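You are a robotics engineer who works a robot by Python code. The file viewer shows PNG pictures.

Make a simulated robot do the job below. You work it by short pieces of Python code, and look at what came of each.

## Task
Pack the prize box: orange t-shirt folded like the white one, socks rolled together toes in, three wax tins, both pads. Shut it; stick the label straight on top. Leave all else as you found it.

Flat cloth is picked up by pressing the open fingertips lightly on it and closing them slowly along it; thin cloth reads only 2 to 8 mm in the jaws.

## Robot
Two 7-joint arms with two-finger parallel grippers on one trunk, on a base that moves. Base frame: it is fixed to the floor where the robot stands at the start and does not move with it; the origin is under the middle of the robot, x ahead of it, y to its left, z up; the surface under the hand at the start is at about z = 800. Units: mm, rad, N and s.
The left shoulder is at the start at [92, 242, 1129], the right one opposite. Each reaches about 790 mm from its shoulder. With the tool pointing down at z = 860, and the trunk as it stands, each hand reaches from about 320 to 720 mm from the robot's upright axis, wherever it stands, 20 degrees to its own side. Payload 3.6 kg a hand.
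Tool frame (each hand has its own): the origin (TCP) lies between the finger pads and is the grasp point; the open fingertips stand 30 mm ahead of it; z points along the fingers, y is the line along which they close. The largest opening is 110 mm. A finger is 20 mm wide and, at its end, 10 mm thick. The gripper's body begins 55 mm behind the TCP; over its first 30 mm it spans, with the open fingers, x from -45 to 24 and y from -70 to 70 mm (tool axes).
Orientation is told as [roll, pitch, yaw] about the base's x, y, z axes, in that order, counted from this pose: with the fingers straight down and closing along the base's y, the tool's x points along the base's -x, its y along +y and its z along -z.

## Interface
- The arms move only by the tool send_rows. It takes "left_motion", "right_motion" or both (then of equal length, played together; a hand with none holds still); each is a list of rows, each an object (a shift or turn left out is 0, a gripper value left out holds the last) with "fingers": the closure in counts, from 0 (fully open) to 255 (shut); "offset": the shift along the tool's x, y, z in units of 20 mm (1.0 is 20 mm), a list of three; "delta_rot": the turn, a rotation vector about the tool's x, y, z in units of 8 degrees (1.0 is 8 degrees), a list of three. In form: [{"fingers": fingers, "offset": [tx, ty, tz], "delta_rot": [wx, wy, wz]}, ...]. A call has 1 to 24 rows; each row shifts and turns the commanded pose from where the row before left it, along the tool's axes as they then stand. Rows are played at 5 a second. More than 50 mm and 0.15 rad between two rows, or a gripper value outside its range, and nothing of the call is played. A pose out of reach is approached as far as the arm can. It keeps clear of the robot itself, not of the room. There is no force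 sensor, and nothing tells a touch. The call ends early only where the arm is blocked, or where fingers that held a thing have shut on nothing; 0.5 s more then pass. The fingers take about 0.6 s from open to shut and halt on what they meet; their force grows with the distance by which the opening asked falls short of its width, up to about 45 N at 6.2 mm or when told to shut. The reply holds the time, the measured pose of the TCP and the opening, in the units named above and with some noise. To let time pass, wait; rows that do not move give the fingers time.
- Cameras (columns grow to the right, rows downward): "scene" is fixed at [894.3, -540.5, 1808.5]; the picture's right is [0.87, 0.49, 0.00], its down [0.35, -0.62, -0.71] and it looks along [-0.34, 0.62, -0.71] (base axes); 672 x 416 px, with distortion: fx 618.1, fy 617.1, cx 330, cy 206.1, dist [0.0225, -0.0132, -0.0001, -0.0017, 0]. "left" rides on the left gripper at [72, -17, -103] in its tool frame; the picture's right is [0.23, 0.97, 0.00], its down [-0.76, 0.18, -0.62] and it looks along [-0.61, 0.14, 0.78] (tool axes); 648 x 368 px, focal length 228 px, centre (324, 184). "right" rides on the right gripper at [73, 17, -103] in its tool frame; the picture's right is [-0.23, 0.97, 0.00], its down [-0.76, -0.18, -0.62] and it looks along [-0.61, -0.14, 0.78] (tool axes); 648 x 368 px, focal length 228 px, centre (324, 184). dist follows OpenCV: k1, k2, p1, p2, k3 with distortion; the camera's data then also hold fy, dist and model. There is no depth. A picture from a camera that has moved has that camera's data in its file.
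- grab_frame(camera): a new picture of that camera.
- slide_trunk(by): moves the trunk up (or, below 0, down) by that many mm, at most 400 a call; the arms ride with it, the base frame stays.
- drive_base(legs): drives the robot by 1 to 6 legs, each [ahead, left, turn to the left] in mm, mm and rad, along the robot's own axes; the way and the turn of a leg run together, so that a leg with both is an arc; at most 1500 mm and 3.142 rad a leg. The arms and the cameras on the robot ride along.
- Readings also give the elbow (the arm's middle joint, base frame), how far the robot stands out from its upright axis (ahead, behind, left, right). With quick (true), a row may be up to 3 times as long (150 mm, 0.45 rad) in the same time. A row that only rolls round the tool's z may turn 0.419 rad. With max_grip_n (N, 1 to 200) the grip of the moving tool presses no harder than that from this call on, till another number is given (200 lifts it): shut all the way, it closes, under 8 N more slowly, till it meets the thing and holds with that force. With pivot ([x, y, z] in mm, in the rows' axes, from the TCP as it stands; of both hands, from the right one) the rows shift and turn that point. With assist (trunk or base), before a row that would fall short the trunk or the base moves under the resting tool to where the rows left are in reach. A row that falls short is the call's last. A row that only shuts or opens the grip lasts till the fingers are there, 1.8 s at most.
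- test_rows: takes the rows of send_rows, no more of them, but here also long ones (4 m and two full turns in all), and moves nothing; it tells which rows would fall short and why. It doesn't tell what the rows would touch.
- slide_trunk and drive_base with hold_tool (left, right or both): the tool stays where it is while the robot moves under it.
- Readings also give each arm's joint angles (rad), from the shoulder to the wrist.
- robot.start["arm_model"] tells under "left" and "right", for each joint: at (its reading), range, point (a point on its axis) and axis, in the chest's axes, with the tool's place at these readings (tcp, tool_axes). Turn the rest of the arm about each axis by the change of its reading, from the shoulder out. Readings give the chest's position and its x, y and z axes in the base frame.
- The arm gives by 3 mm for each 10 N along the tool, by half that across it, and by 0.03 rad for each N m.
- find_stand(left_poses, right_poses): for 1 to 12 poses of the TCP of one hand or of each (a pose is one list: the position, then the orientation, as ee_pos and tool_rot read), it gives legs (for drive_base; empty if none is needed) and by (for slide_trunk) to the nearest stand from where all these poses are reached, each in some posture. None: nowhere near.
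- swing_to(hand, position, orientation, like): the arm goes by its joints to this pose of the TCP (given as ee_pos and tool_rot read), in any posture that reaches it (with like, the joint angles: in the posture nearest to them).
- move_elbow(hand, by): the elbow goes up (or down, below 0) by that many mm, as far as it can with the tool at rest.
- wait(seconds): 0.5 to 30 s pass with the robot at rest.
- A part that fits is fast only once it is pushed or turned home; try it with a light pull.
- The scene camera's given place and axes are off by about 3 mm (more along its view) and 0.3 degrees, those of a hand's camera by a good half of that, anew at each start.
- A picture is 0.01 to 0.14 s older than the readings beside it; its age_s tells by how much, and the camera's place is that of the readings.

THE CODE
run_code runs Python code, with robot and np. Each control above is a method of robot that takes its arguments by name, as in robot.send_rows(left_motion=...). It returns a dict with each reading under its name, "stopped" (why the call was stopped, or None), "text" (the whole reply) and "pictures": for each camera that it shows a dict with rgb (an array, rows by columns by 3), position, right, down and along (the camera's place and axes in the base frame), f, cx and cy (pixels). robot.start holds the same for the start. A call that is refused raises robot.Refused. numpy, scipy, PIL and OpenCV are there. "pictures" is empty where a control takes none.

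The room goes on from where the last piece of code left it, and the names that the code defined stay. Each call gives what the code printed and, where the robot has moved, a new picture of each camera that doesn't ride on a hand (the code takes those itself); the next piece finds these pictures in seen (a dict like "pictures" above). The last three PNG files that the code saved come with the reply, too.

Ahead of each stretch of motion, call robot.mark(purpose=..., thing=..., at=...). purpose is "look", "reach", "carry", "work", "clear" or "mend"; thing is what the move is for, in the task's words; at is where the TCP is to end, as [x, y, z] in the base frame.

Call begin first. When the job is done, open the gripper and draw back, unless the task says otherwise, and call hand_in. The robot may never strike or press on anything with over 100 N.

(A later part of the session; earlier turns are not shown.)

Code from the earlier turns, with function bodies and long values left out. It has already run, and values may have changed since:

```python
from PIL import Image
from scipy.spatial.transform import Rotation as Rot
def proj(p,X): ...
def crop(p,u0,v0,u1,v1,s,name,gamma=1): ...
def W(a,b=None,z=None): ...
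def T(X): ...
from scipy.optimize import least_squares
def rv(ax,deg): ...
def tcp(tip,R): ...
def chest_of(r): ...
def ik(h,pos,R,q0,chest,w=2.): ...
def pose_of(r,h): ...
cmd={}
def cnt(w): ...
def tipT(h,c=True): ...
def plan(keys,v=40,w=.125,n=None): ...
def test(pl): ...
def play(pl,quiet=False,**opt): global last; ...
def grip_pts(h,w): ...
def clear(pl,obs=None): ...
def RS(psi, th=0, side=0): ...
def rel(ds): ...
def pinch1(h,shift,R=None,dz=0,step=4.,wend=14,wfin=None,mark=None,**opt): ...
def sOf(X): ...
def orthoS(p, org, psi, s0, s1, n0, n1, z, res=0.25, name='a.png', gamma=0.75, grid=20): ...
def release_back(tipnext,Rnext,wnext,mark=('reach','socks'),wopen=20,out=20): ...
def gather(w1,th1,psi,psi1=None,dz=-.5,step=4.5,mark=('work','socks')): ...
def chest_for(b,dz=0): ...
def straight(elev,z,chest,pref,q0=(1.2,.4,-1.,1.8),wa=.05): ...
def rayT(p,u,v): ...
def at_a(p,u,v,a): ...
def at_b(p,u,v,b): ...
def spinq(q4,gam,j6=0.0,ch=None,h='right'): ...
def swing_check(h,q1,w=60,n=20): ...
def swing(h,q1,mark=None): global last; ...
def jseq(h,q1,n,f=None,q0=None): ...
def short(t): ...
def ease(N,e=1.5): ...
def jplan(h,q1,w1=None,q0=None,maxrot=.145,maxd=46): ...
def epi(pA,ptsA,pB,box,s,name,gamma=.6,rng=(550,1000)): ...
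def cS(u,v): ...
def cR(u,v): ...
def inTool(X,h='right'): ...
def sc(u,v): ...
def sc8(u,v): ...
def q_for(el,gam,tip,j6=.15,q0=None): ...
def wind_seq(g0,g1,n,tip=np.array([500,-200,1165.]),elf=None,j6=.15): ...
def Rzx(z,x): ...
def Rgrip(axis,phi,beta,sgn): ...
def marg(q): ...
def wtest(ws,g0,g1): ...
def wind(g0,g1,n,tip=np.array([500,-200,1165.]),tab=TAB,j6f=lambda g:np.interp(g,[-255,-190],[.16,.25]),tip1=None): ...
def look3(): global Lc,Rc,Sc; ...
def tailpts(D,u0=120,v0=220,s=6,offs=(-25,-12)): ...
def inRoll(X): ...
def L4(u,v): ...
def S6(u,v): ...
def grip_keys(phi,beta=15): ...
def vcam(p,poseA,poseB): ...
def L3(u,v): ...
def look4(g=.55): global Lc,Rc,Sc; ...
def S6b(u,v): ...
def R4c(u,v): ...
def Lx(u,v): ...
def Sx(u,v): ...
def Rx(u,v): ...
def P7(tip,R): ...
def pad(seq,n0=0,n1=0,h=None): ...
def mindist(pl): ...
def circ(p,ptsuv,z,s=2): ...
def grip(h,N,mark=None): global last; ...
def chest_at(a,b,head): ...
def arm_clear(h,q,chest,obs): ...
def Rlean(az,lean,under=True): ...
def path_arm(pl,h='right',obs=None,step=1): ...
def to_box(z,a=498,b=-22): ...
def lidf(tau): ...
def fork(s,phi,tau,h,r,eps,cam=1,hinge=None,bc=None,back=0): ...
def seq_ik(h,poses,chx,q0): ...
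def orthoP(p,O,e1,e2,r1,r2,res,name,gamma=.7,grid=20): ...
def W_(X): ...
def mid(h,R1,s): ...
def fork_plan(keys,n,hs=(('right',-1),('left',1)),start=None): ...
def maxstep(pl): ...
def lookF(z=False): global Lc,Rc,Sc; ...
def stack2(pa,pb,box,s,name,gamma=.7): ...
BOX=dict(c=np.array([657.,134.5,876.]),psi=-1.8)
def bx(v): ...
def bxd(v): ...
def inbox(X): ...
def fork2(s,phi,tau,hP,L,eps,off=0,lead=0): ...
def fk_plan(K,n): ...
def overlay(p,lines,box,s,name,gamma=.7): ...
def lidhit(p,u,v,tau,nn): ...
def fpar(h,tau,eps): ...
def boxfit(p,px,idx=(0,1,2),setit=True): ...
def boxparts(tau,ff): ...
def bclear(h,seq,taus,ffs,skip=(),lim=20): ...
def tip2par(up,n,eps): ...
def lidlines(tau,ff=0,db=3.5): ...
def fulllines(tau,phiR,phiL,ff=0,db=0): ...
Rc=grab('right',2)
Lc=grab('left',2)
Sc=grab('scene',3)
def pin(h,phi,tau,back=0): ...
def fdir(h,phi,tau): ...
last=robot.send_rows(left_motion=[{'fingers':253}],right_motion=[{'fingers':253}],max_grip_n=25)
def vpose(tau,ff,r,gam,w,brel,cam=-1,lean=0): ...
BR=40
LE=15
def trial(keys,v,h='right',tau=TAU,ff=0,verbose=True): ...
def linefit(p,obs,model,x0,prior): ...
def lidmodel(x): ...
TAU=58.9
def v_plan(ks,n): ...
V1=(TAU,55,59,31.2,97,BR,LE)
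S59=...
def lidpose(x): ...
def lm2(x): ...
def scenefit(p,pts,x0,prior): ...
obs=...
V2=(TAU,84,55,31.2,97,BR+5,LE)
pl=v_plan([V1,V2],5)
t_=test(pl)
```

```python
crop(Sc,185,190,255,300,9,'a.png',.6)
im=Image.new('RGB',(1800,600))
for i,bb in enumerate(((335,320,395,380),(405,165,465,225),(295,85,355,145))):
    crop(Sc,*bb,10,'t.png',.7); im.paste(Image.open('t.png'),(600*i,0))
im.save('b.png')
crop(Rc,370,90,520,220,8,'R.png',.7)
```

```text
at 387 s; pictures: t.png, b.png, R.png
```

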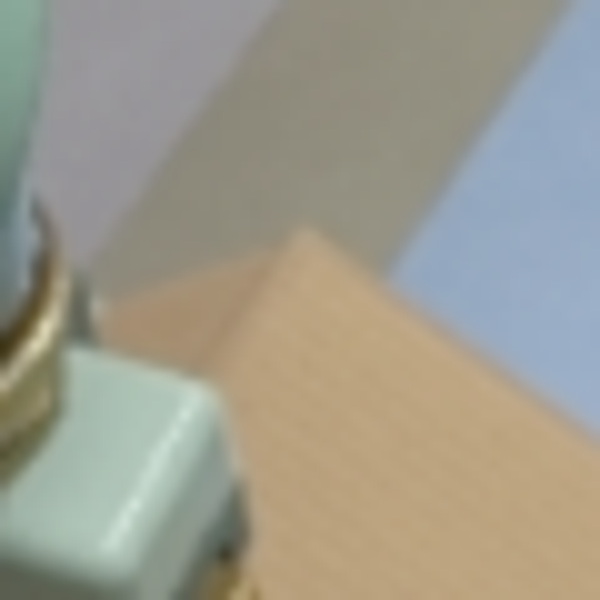

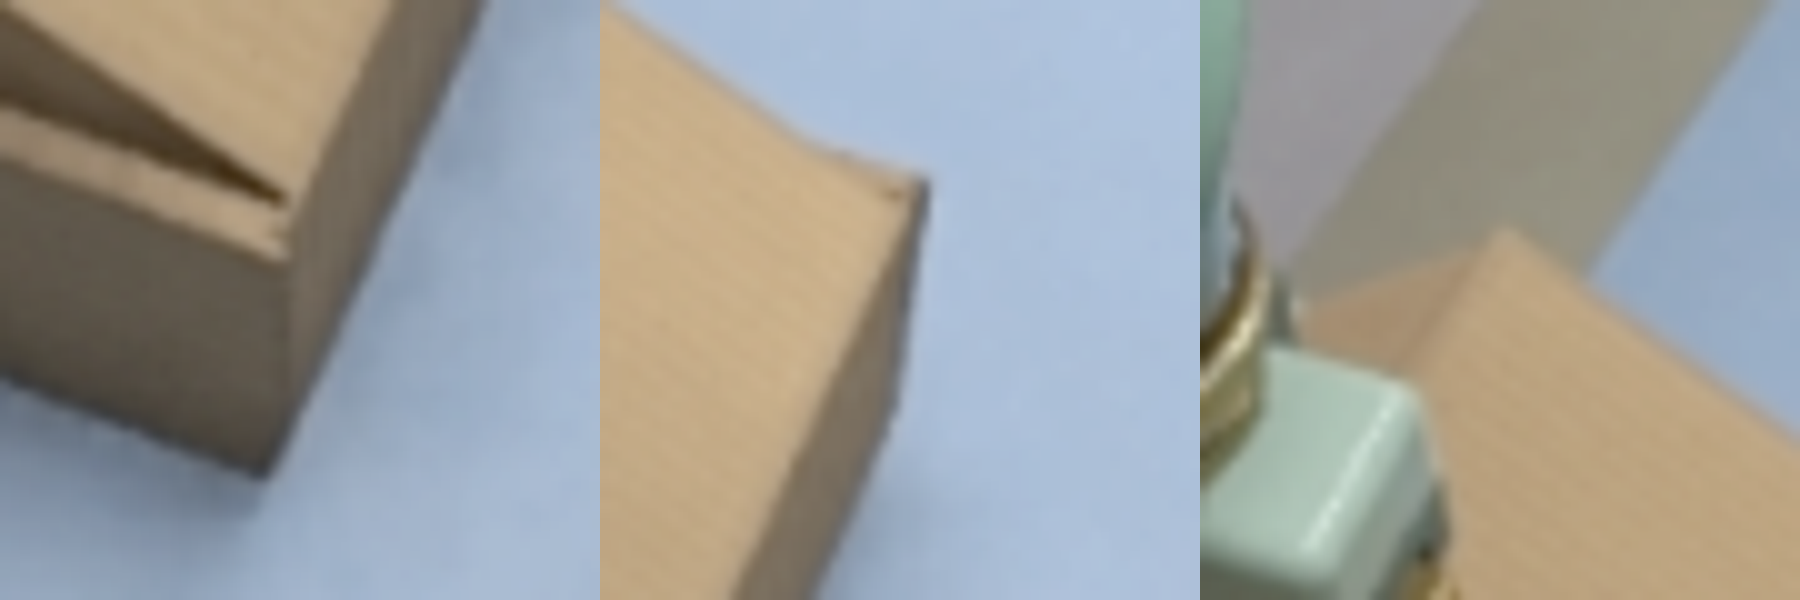

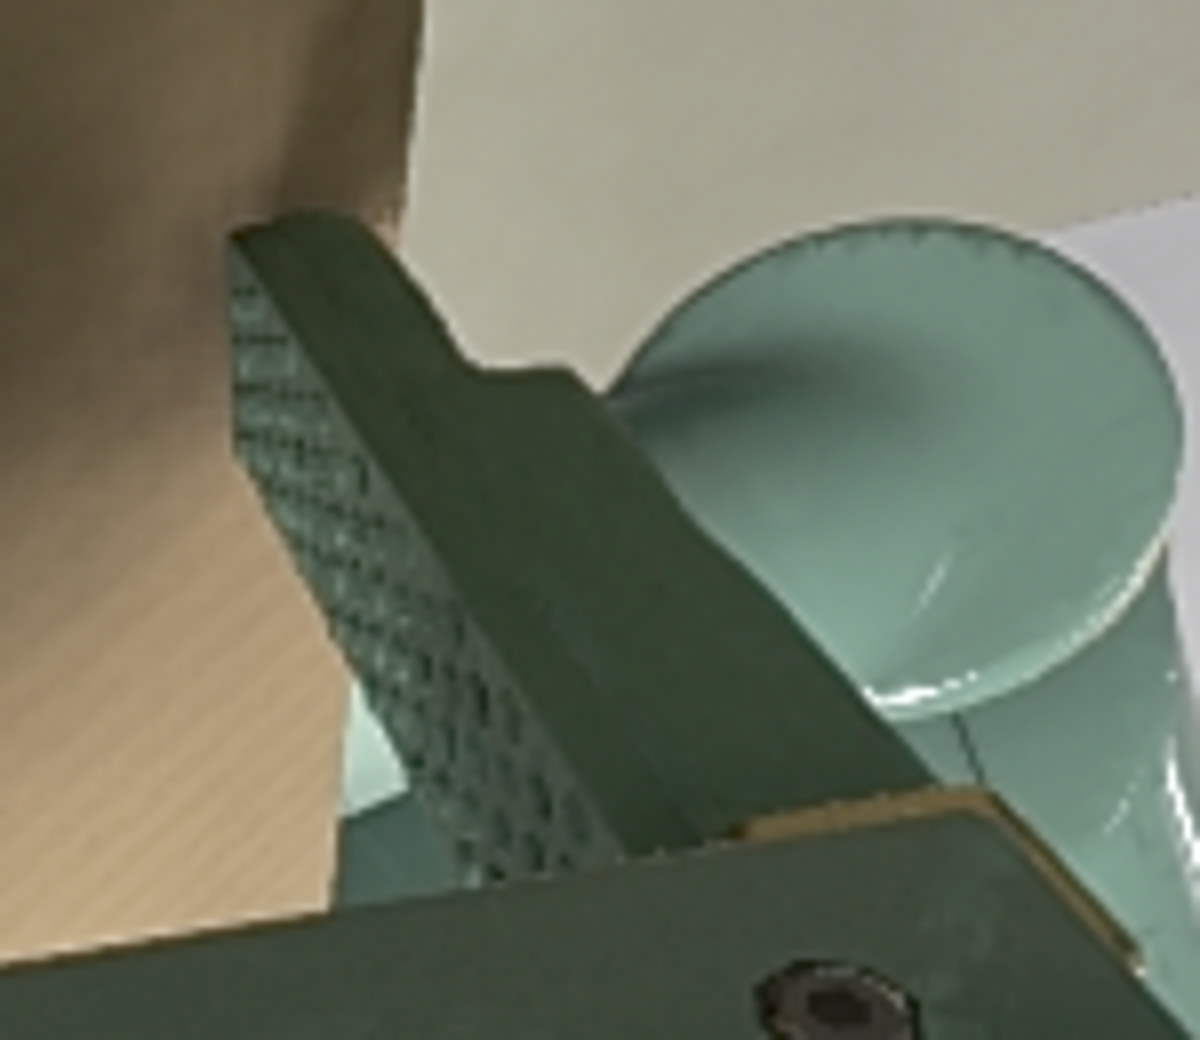

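View a.png

```text
The path a.png is not an absolute path, it should start with `/`. Maybe you meant /a.png?
```

```python
crop(Sc,195,220,265,300,10,'a.png',.6)
```

```text
at 387 s; pictures: a.png
```

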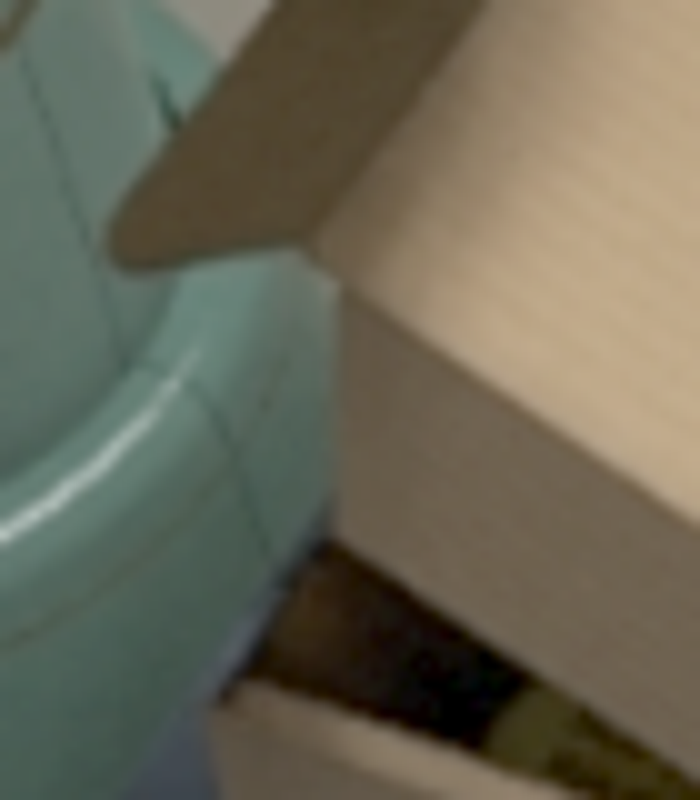

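```python
xs,res=scenefit(Sc,{'fr':(195+30.0,220+25.2),'fl':(295+30.8,85+22.7),'br':(335+29.2,320+20.3),'bl':(405+30.5,165+19.8),'fs':(195+15.5,220+26.8)},[657,130,885,-1,63,1,60],[5,5,6,2,5,2,20]); print(xs,res)
obs={'crease':[(578,0),(640,210),(702,420)],'edge':[(865,0),(841,230),(822,405)],'back':[(0,102),(200,258),(392,408)],'left':[(490,445),(525,456)]}
xr,res=linefit(Rc,obs,lm2,[659,134,888,-1,63,1.3,60],[3,3,3,1,3,.5,20]); print(xr,res)
def inlid(x,X):
    a,b,z,psi,tau,roll=x[:6]; Rb=rv([0,0,1],psi)@rv([1,0,0],roll); up_,n=lidf(tau); Y=(np.array(X)-[a,b,z])@Rb
    return np.stack([Y@up_,Y[...,1],Y@n],-1)
p,R_=pose_of(last,'right'); w=97.4
for nm,yy in (('front inner',w/2),('rear inner',-w/2)):
    print(nm,[inlid(xr,T(p+R_@np.array([xx,yy,30]))).round(1).tolist() for xx in(-10,10)])
xl=xs+[0,4,-4,0,0,0,-3]
p,R_=pose_of(last,'left')
print('left tip',inlid(xl,T(p+R_@[0,0,30])).round(1),'motor corner',inlid(xl,T(p+R_@[-45,-20,-55])).round(1),'palm corner',inlid(xl,T(p+R_@[-24,-70,-55])).round(1))
# the crease as the left camera sees it
for u,v in ((0,396),(232,427)): 
    d=Lc['along']+Lc['right']*(u/2-.5-Lc['cx'])/Lc['f']+Lc['down']*(v/2-.5-Lc['cy'])/Lc['f']; A=inlid(xl,T(Lc['position'])); B=inlid(xl,T(Lc['position']+100*d)); t=(1.5-A[2])/(B[2]-A[2]); print('crease',(A+t*(B-A)).round(1))
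```

```text
[657.5 132.6 892.1  -1.5  62.9   1.3  65.6] [ 0.1  0.3 -0.1 -0.4 -0.  -0.5  0.2  0.6 -0.1  0.1  0.   0.2  0.4 -0.1
 -0.   0.   0.1]
[658.2 134.3 886.3  -1.8  62.8   1.2  63.2] [ 0.1 -0.  -0.1 -0.  -0.1  0.2 -0.  -0.1  0.   0.3 -0.2 -0.1  0.  -0.3
 -0.4 -0.  -0.1  0.1]
front inner [[313.9, 59.0, 38.9], [312.0, 39.6, 43.3]]
rear inner [[227.1, 57.3, -5.3], [225.3, 37.9, -0.9]]
left tip [225.3 209.7  48.1] motor corner [319.6 190.2  67.6] palm corner [306.9 139.1  80.7]
crease [291.3  17.9   1.5]
crease [289.5  82.    1.5]
at 387 s; pictures: none, as the robot has not moved
```

```python
BOX['c']=np.array([653.5,132.5,878.5]); BOX['psi']=-2.3; TAU=59.3
def tipfor(tau,ff,r,gam,w,brel,lean,ffw=0):
    """the low inner corner of the front finger sits at r on the flap"""
    up_,n=lidf(tau); a=np.radians(ff); f=np.cos(a)*up_+np.sin(a)*n; no=np.sin(a)*up_-np.cos(a)*n
    _,R_,_=vpose(tau,ff,r,gam,w,brel,-1,lean)
    C=bx(289*up_+r*f+1.5*no+np.array([0,brel,0])); tip=C-T(R_@np.array([10,w/2,0]))+ffw*bxd([1,0,0])
    rear=-(inbox(tip+T(R_@np.array([10,-w/2,0])))@n)-1.5
    return tip,R_,rear
for ff in (63,70,80,90,104): t_,R_,re=tipfor(TAU,ff,49,35,97.4,40,LE); print(ff,t_.round(1),round(re,1))
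print('now',tipT('right',False),tipT('right'))
# left: turn about the pinch
pL,RL=cmd['left']; piv=T(pL+RL@np.array([0,0,14.]))
def lturn(deg,dz=0):
    Rn=Rot.from_rotvec(RL[:,1]*np.radians(deg)).as_matrix()@RL
    return piv+[0,0,dz]+T(Rn@np.array([0,0,16.])),Rn
for dg in (-4,4): tp,Rn=lturn(dg); print(dg,T(Rn[:,2]).round(3))
BR_=dict(BOX); BOX['c']=np.array([650.5,132.5,875.]); 
for dg in (0,-3,-5):
    tp,Rn=lturn(dg); tp=tp+[1,2,-1]; bclear('left',[(tcp(tp,Rn),Rn,253)]*12,TAU,np.linspace(50,105,12),lim=30)
BOX.update(BR_)
```

```text
63 [ 413.3  191.8 1007.4] 11.4
70 [ 416.7  191.7 1002.4] 8.8
80 [422.5 191.5 996.1] 6.4
90 [429.2 191.2 990.9] 5.4
104 [440.  190.8 985.8] 6.5
now [411.4 188.3 993.9] [415.2 188.7 987.3]
-4 [ 1.  -0.   0.3]
4 [ 1.  -0.   0.2]
 bclear left {'fing-ff': (1, 11), 'fing-lf': (0, 0), 'body-front': (23, 0), 'body-lw': (25, 0), 'body-ff': (5, 3)}
 bclear left {'fing-ff': (2, 11), 'fing-lf': (0, 0), 'body-front': (17, 0), 'body-lw': (19, 0), 'body-ff': (8, 3), 'body-table': (25, 0)}
 bclear left {'fing-ff': (3, 11), 'fing-lf': (0, 0), 'body-front': (13, 0), 'body-lw': (16, 0), 'body-ff': (11, 4), 'body-table': (21, 0)}
at 387 s; pictures: none, as the robot has not moved
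```

```python
kR=[tipfor(TAU,ff,49,35,97.4,40,LE,3.5)[:2]+(None,) for ff in (64,76,88)]
kL=[lturn(-3.5)+(None,),lturn(-4)+(None,),lturn(-4)+(None,)]
pl=plan({'right':kR,'left':kL},[7,9,9],.04); t_=test(pl); print(len(pl['left']),maxstep(pl),short(t_))
if 'every row is in reach' in t_:
    robot.mark(purpose='work',thing='prize box front flap',at=[round(float(x),1) for x in pl['right'][-1][0]])
    S63=Sc
    play(pl); lookF()
    overlay(Rc,fulllines(TAU,88,92.5,88),(0,0,648,368),2,'R.png',.8)
    stack2(S59,Sc,(190,80,450,380),3,'S.png')
```

```text
7 [(9, np.float64(0.025)), (0, np.float64(0.018))] OK
rows 7
stopped: None t 388.5
left tipT [440.8 349.9 954.7] zT [0.958, -0.001, 0.287] yT [0.01, 1.0, -0.03] w 2.7 q [0.14, 0.66, -1.39, 1.52, -1.15, -1.83, 2.9] elb [ 156.7  546.3 1091. ]
right tipT [427.1 190.8 994.3] zT [0.057, 0.253, -0.966] yT [-1.0, 0.04, -0.05] w 97.2 q [1.38, 0.22, -1.81, 1.87, 1.53, -1.32, 0.57] elb [ 424.5 -146.  1273.8]
base [ 87.4 135.9] 0.03 chest [ 104.5  136.4 1353.8] [-468.0, 295.0]
 err left [ 1.7  1.7 -1.2] [0.01, 0.013, 0.016]
 err right [-4.2 -0.3  2.5] [-0.003, 0.026, 0.004]
at 389 s; pictures: scene, L.png, R.png, S.png
```

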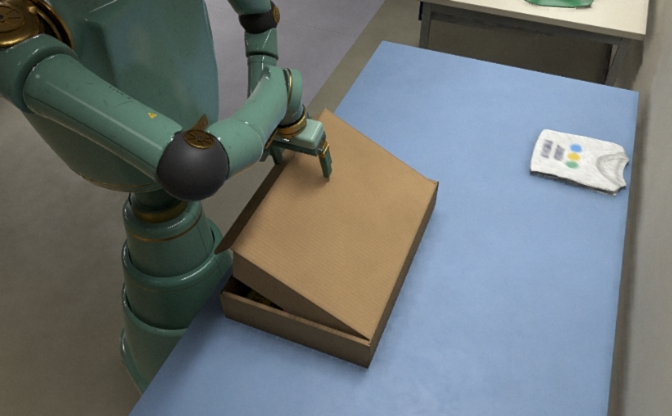

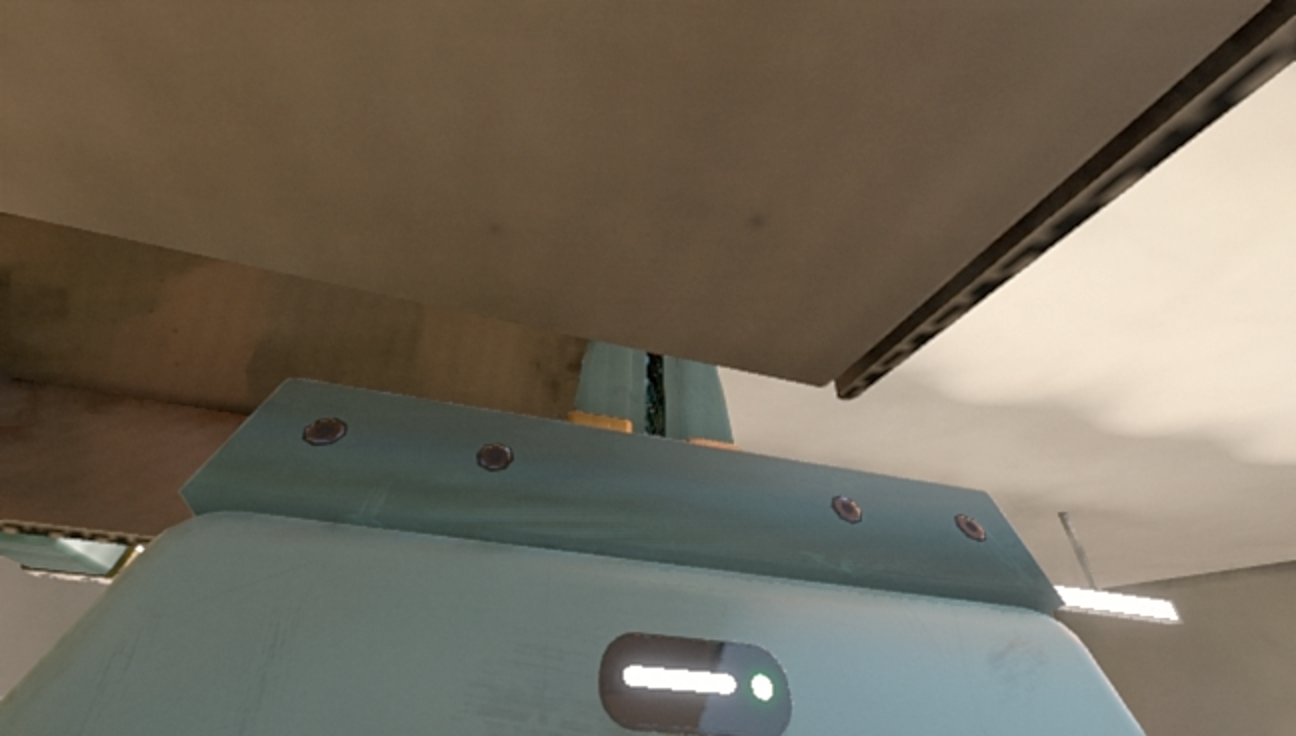

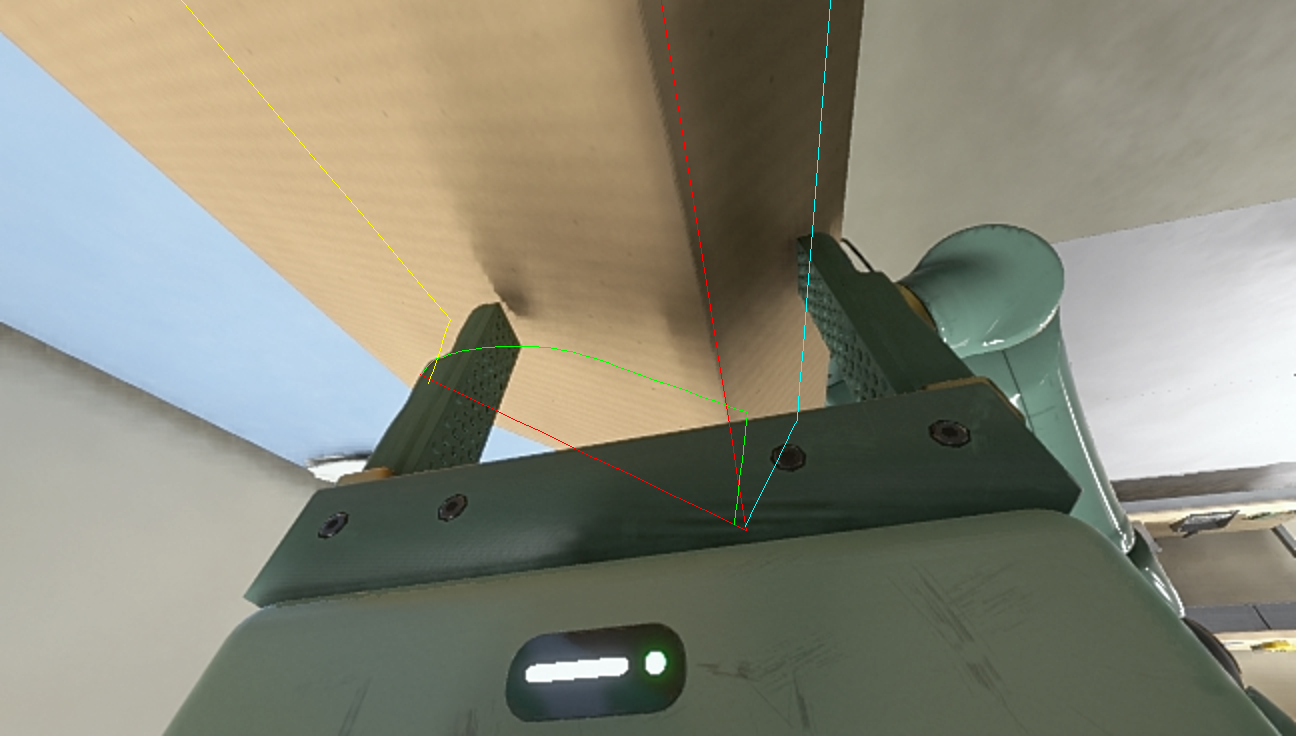

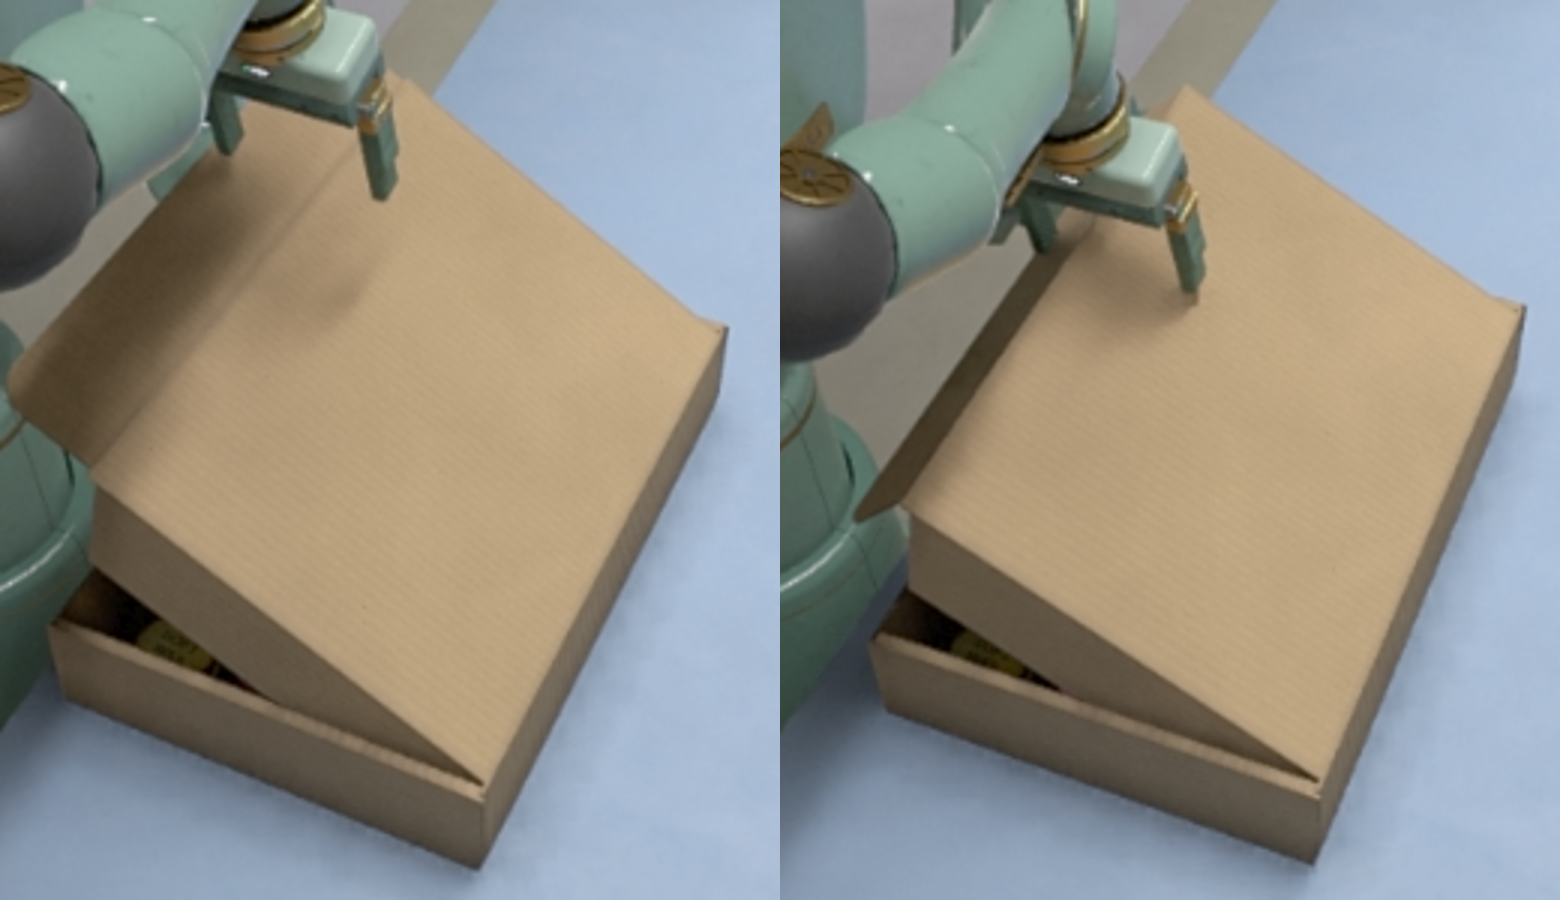

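```python
obs={'crease':[(640,0),(684,210),(727,420)],'edge':[(864,0),(843,230),(827,400)],'back':[(0,32),(200,207),(405,385)],'left':[(500,428),(560,448)]}
xr,res=linefit(Rc,obs,lm2,[663,134,888,-1,63,1.3,75],[3,3,3,1,3,.5,20]); print(xr,res)
p,R_=pose_of(last,'right'); w=97.4
for nm,yy in (('front inner',w/2),('rear inner',-w/2)):
    print(nm,[inlid(xr,T(p+R_@np.array([xx,yy,30]))).round(1).tolist() for xx in(-10,10)])
im=Image.new('RGB',(1800,1200))
for i,bb in enumerate(((340,320,400,380),(405,165,465,225),(295,85,355,145),(205,220,265,280),(205,275,265,335))):
    crop(Sc,*bb,10,'t.png',.7); im.paste(Image.open('t.png'),(600*(i%3),600*(i//3)))
import os; os.remove('t.png'); im.save('b.png')
```

```text
[665.1 134.5 886.   -0.7  63.2   1.7  72.8] [-0.3  0.   0.9  0.5 -0.3 -0.6  0.   0.1 -0.4  0.7 -0.6  0.3  0.1 -0.3
  0.1  0.   0.4 -0.1]
front inner [[304.4, 67.3, 34.3], [302.5, 47.8, 38.4]]
rear inner [[219.7, 65.2, -13.8], [217.9, 45.7, -9.7]]
at 389 s; pictures: b.png
```

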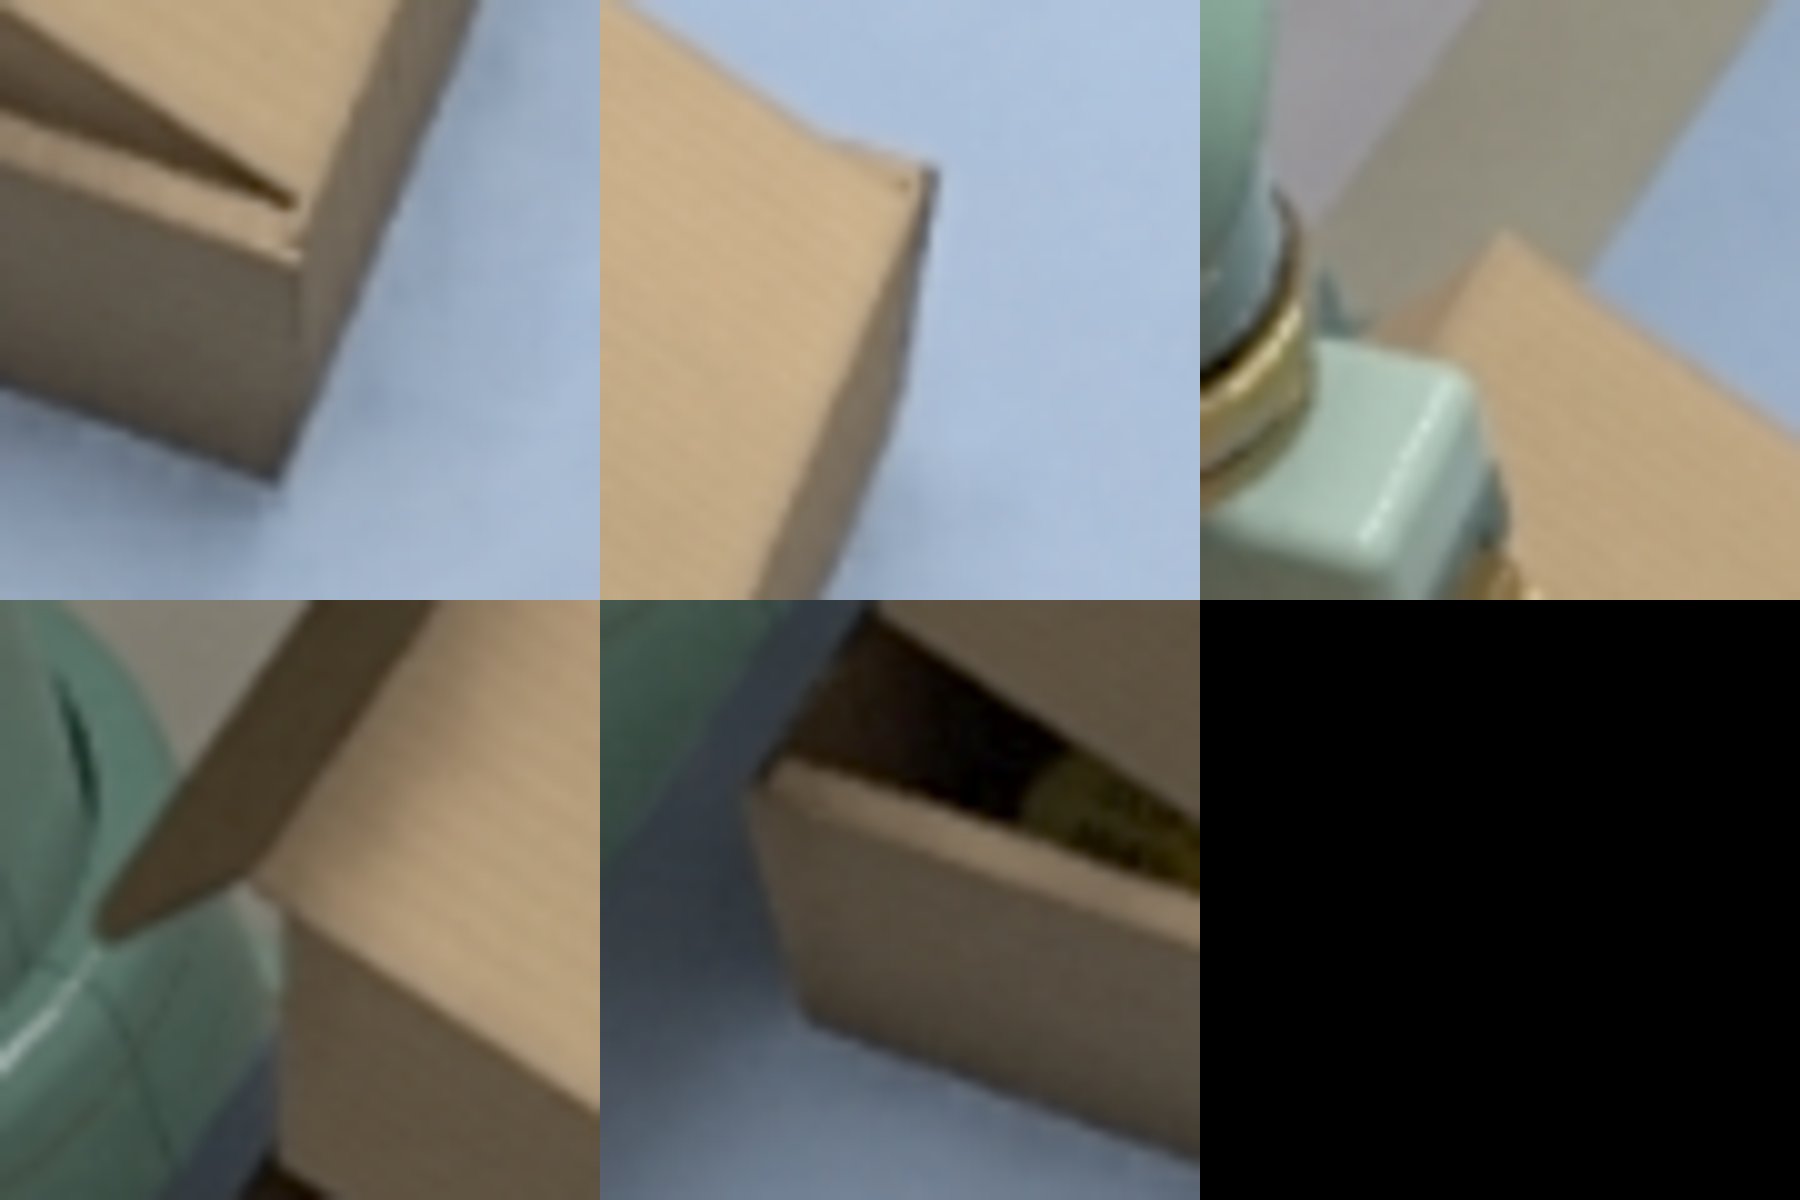

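```python
def tipx(x,ff,r,gam,brel,lean=LE,w=97.4,ffw=0):
    a,b,z,psi,tau,roll=x[:6]; Rb=rv([0,0,1],psi)@rv([1,0,0],roll); c=np.array([a,b,z]); up_,n=lidf(tau); yb=np.array([0,1.,0])
    g=np.radians(gam); zz=-np.sin(g)*up_+np.cos(g)*n; l=np.radians(lean); z2=np.cos(l)*zz+np.sin(l)*yb; xx=-(np.cos(l)*yb-np.sin(l)*zz)
    R_=Rzx(Rb@z2,Rb@xx); A=np.radians(ff); f=np.cos(A)*up_+np.sin(A)*n; no=np.sin(A)*up_-np.cos(A)*n
    C=c+Rb@(289*up_+r*f+1.5*no+brel*yb); tip=C-T(R_@np.array([10,w/2,0]))+ffw*(Rb@[1,0,0])
    rear=-inlid(x,tip+T(R_@np.array([10,-w/2,0])))[2]-1.5
    return tip,R_,rear
ks=[tipx(xr,77,46,34,75,13,ffw=3.5),tipx(xr,90,53,37,102,13,ffw=3)]
for k in ks: print(k[0].round(1),round(k[2],1))
print(tipT('right'))
pl=plan({'right':[k[:2]+(None,) for k in ks]},14,.05); t_=test(pl); print(len(pl['right']),maxstep(pl),short(t_))
full=plan({'right':[k[:2]+(None,) for k in ks]+[tipx(xr,108,53,37,102,13,ffw=3)[:2]+(None,),tipx([665,134,878.5,-.7,80,0],104,50,33,102,13,ffw=3)[:2]+(None,)]},20,.1); print(short(test(full)))
print(mindist({'right':full['right'][:10],'left':[cmd['left']+(253,)]*10}))
```

```text
[429.1 219.1 992.7] 10.1
[433.8 246.3 983.7] 5.5
[431.3 191.1 991.9]
7 [(10, np.float64(0.019))] OK
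OK
(27, 9)
at 389 s; pictures: scene
```

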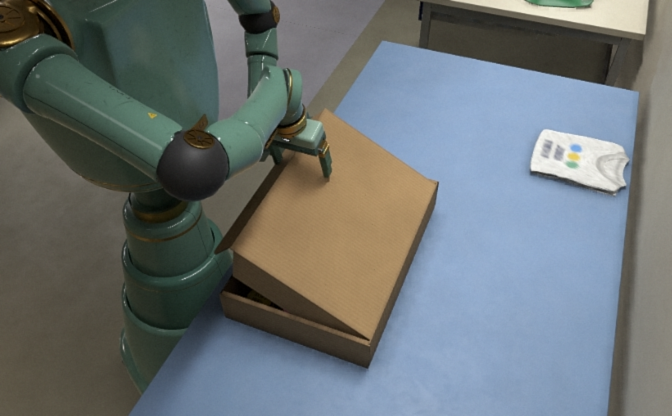

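```python
robot.mark(purpose='work',thing='prize box front flap',at=[round(float(x),1) for x in pl['right'][-1][0]])
S74=Sc
play(pl); lookF()
def lines6(x):
    M=lm2(x); P=lidpose(x); ff=np.radians(x[6]); E=lambda bb,r=71: P(289+r*np.cos(ff),bb,r*np.sin(ff)-1.5*np.cos(ff))
    return [([P(0,-208),P(289,-208),P(289,208),P(0,208),P(0,-208)],'red'),([E(-200,0),E(-200),E(200),E(200,0)],'cyan')]
overlay(Rc,lines6(np.r_[xr[:6],90]),(0,0,648,368),2,'R.png',.8)
stack2(S59,Sc,(190,80,450,380),3,'S.png')
```

```text
rows 7
stopped: None t 390.3
left tipT [440.9 350.1 954.8] zT [0.958, -0.001, 0.286] yT [0.01, 1.0, -0.03] w 2.7 q [0.14, 0.66, -1.39, 1.53, -1.15, -1.82, 2.9] elb [ 155.8  547.2 1091. ]
right tipT [431.  246.3 985.9] zT [0.16, 0.249, -0.955] yT [-0.99, 0.01, -0.16] w 96.9 q [1.35, 0.04, -1.83, 1.74, 1.42, -1.36, 0.65] elb [ 424.5  -88.7 1265.1]
base [ 87.4 135.9] 0.03 chest [ 104.9  136.6 1353.8] [-468.0, 295.0]
 err left [ 1.9  1.9 -1.2] [0.007, 0.015, 0.016]
 err right [-2.8  0.   2.2] [-0.003, 0.016, 0.003]
at 391 s; pictures: scene, L.png, R.png, S.png
```

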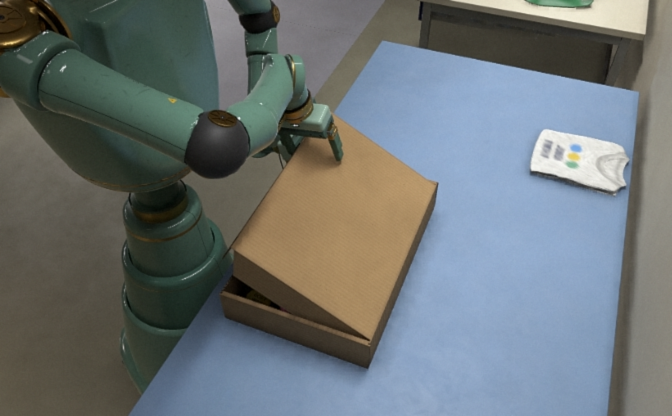

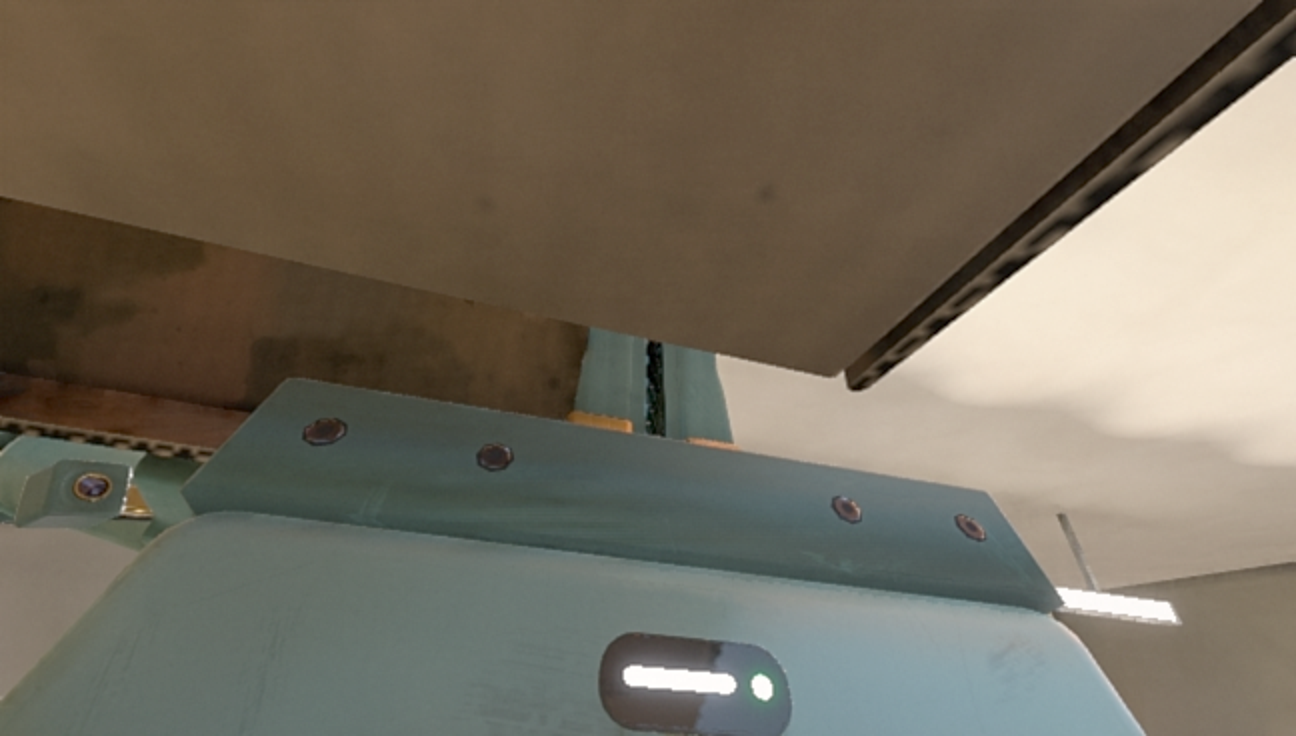

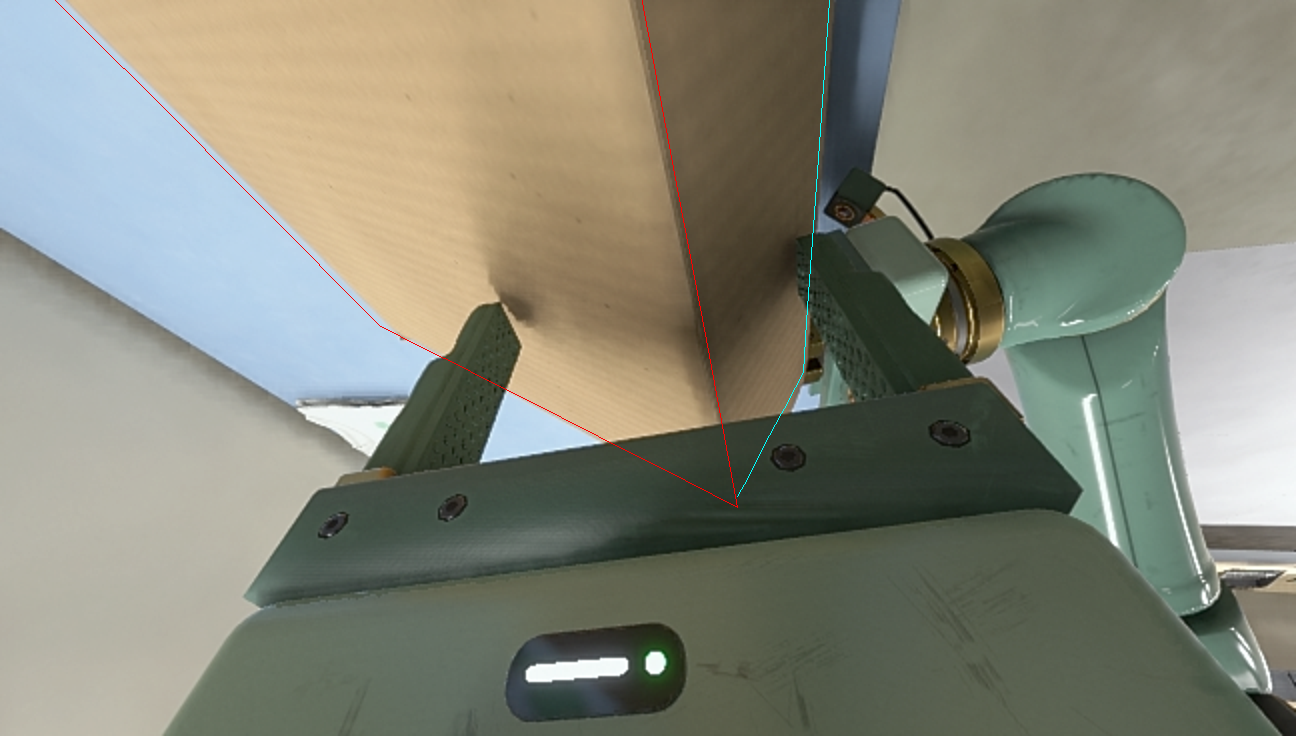

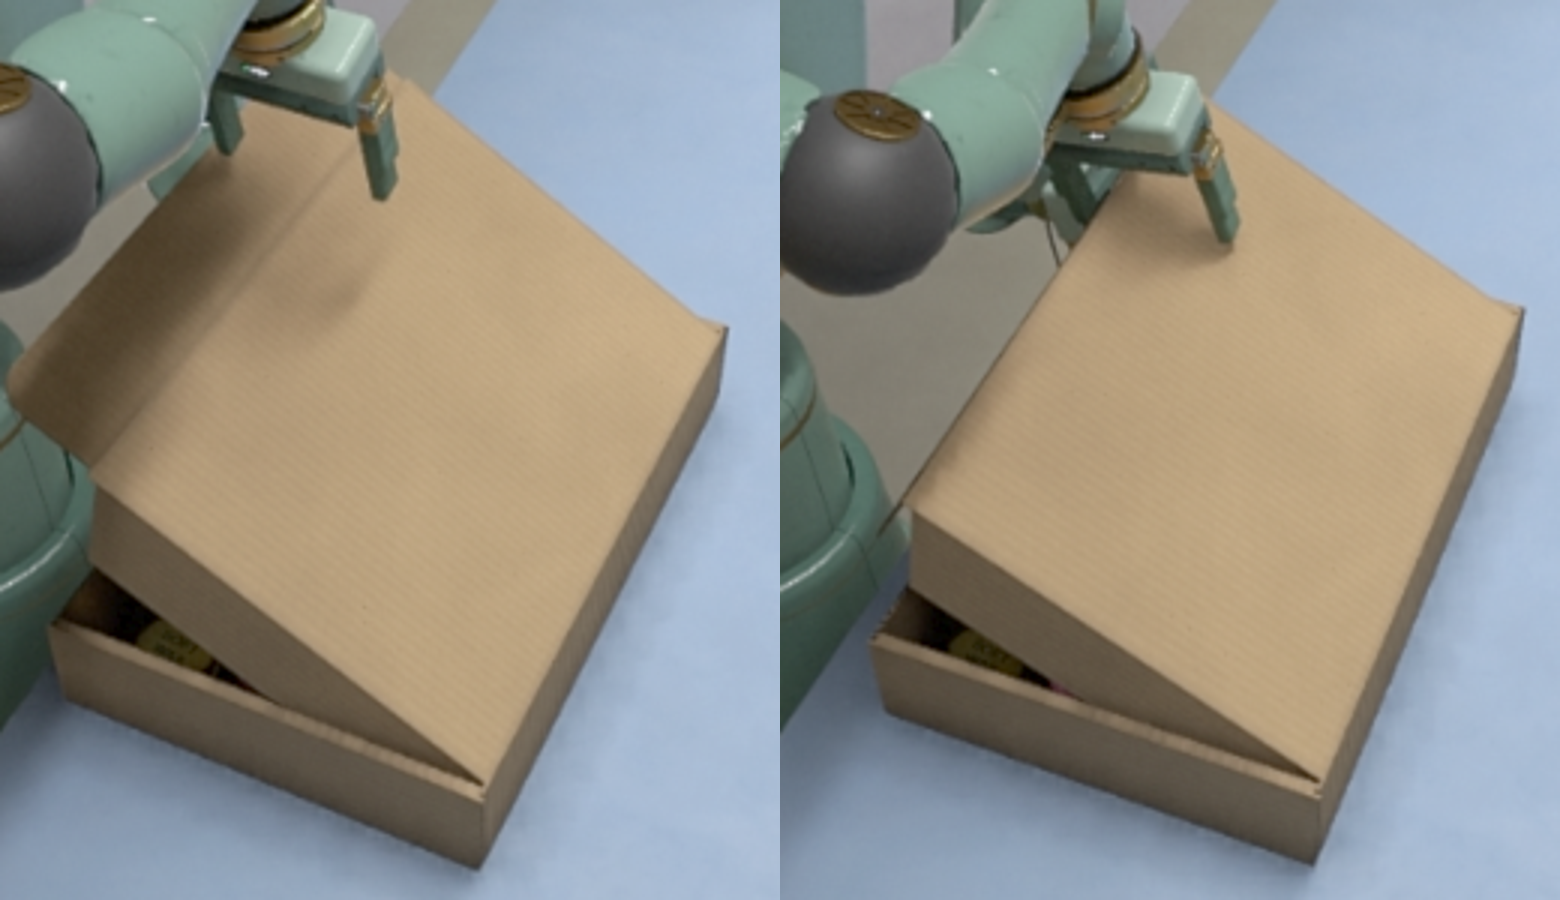

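```python
BOX['c']=np.array([672.,134.,876.]); BOX['psi']=-.7
chx=chest_of(last)
def brace(lean,side,roll,depth=16,brel=102,w=40):
    z=np.array([np.sin(np.radians(lean)),-np.sin(np.radians(side)),0]); z[2]=-np.sqrt(1-z@z)
    x=np.array([1.,0,0]); x-=z*(x@z); x/=np.linalg.norm(x); x=Rot.from_rotvec(z*np.radians(roll)).apply(x)
    R_=Rzx(bxd(z),bxd(x)); F,B=grip_pts('left',w)
    Y=T((F-[0,0,30])@R_.T)@rv([0,0,1],BOX['psi']); zt=-depth-0*Y[:,2].min(); Y=Y+[0,brel,zt]
    m=Y[Y[:,2]<0][:,0].min()
    return bx([2.5-m,brel,zt]),R_
for lean,side,roll in ((20,0,0),(20,15,0),(20,25,0),(25,25,0),(15,15,180),(20,15,180),(20,25,60),(20,25,-60),(25,30,-45),(25,30,45),(20,25,90),(20,25,-90)):
    tp,R_=brace(lean,side,roll,w=10); best=None
    for qs in ([1,.5,-1,.8,1,-1,1],[1,.5,-1,.8,1,-1,-2],[1,.5,-1,.8,-1,1,1],[1,.5,-1,.8,-1,1,-2]):
        q,e=ik('left',tcp(tp,R_),R_,np.array(qs,float),chx,w=.5)
        if best is None or e<best[1]-.5: best=(q,e)
    print(lean,side,roll,tp.round(),best[0].round(2).tolist(),round(best[1])); bclear('left',[(tcp(tp,R_),R_,cnt(10))],61,90,lim=30)
print(robot.start['arm_model']['left']['range'])
```

```text
20 0 0 [692. 236. 860.] [0.96, 0.04, -1.17, 0.65, 0.98, -1.14, -2.16] 0
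 bclear left {'fing-back': (0, 0), 'fing-lid': (2, 0), 'body-lid': (15, 0)}
20 15 0 [694. 236. 860.] [1.33, -0.39, 2.39, 0.72, -1.39, -0.67, 2.67] 0
 bclear left {'fing-back': (0, 0), 'fing-lid': (1, 0), 'body-lid': (9, 0), 'body-lf': (25, 0)}
20 25 0 [696. 236. 860.] [0.86, 0.16, -0.88, 0.65, 1.38, -0.93, -2.68] 0
 bclear left {'fing-back': (0, 0), 'fing-lid': (1, 0), 'body-back': (25, 0), 'body-lw': (21, 0), 'body-lid': (-1, 0), 'body-lf': (17, 0)}
25 25 0 [698. 236. 860.] [0.82, 0.22, -0.95, 0.76, 1.32, -0.79, -2.62] 0
 bclear left {'fing-back': (0, 0), 'fing-lid': (0, 0), 'body-back': (22, 0), 'body-lw': (18, 0), 'body-lid': (-1, 0), 'body-lf': (9, 0)}
15 15 180 [692. 236. 860.] [0.94, 0.07, -0.96, 0.55, 1.25, -1.08, 0.62] 0
 bclear left {'fing-back': (0, 0), 'fing-lid': (2, 0), 'body-lid': (15, 0)}
20 15 180 [694. 236. 860.] [0.9, 0.15, -1.03, 0.72, 1.18, -0.99, 0.73] 0
 bclear left {'fing-back': (0, 0), 'fing-lid': (1, 0), 'body-lid': (3, 0), 'body-lf': (25, 0)}
20 25 60 [706. 236. 860.] [0.88, 0.07, -0.71, 0.49, 1.3, -0.95, 2.43] 0
 bclear left {'fing-back': (0, 0), 'fing-lid': (2, 0), 'body-lid': (2, 0)}
20 25 -60 [706. 236. 860.] [0.91, 0.1, -0.86, 0.49, 1.43, -0.91, -1.75] 0
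 bclear left {'fing-back': (0, 0), 'fing-lid': (1, 0), 'body-lid': (-1, 0), 'body-lf': (15, 0)}
25 30 -45 [711. 236. 860.] [0.84, 0.12, -0.76, 0.53, 1.49, -0.81, -2.16] 0
 bclear left {'fing-back': (0, 0), 'fing-lid': (2, 0), 'body-back': (19, 0), 'body-lw': (15, 0), 'body-lid': (-1, 0), 'body-lf': (4, 0)}
25 30 45 [706. 236. 860.] [0.79, 0.12, -0.64, 0.61, 1.37, -0.86, 2.6] 0
 bclear left {'fing-back': (0, 0), 'fing-lid': (2, 0), 'body-back': (23, 0), 'body-lid': (-1, 0), 'body-lf': (24, 0)}
20 25 90 [706. 236. 860.] [0.89, 0.08, -0.74, 0.49, 1.33, -0.94, 1.91] 0
 bclear left {'fing-back': (0, 0), 'fing-lid': (2, 0), 'body-lid': (-1, 0)}
20 25 -90 [706. 236. 860.] [0.91, 0.1, -0.85, 0.49, 1.42, -0.91, -1.23] 0
 bclear left {'fing-back': (0, 0), 'fing-lid': (2, 0), 'body-lid': (-1, 0), 'body-lf': (21, 0)}
[[-1.15192, 2.96706], [-0.40143, 2.56563], [-2.56563, 2.56563], [0.03491, 2.51327], [-2.86234, 2.86234], [-2.86234, 2.86234], [-3.00197, 3.00197]]
at 391 s; pictures: none, as the robot has not moved
```

```python
tp,Rn=lturn(0.3); x2=np.array([649.,134.5,878.8,-.7,59.7,0])
kr=tipx(x2,104,53,37,102,13,ffw=3); print(kr[0],kr[2],tipT('right'),tp,tipT('left'))
pl=plan({'left':[(tp+[-12,0,0],Rn,None)],'right':[kr[:2]+(None,)]},5,.025); t_=test(pl); print(len(pl['left']),short(t_),mindist(pl))
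if 'every row is in reach' in t_:
    robot.mark(purpose='work',thing='prize box front flap',at=[round(float(x),1) for x in pl['left'][-1][0]])
    S91=Sc
    play(pl); lookF()
    overlay(Rc,lines6(np.r_[x2,104]),(0,0,648,368),2,'R.png',.8)
    stack2(S59,Sc,(190,80,450,380),3,'S.png')
```

```text
[435.6 248.9 982.1] 6.841809790427284 [433.8 246.3 983.7] [439.3 348.1 954.8] [439.  348.2 956. ]
6 OK (50, 0)
rows 6
stopped: None t 392.0
left tipT [430.6 349.9 956.3] zT [0.97, 0.003, 0.241] yT [0.0, 1.0, -0.02] w 3.1 q [0.12, 0.69, -1.4, 1.6, -1.13, -1.81, 2.84] elb [ 149.8  554.9 1095.8]
right tipT [432.5 248.7 983.3] zT [0.098, 0.221, -0.97] yT [-0.99, 0.0, -0.1] w 97.2 q [1.35, 0.01, -1.82, 1.67, 1.52, -1.36, 0.57] elb [ 424.4  -80.6 1266.2]
base [ 87.4 135.9] 0.03 chest [ 104.7  136.2 1353.8] [-468.0, 295.0]
 err left [3.3 1.8 1.5] [0.012, -0.014, 0.023]
 err right [-3.1 -0.2  1.2] [-0.004, 0.017, 0.009]
at 392 s; pictures: scene, L.png, R.png, S.png
```

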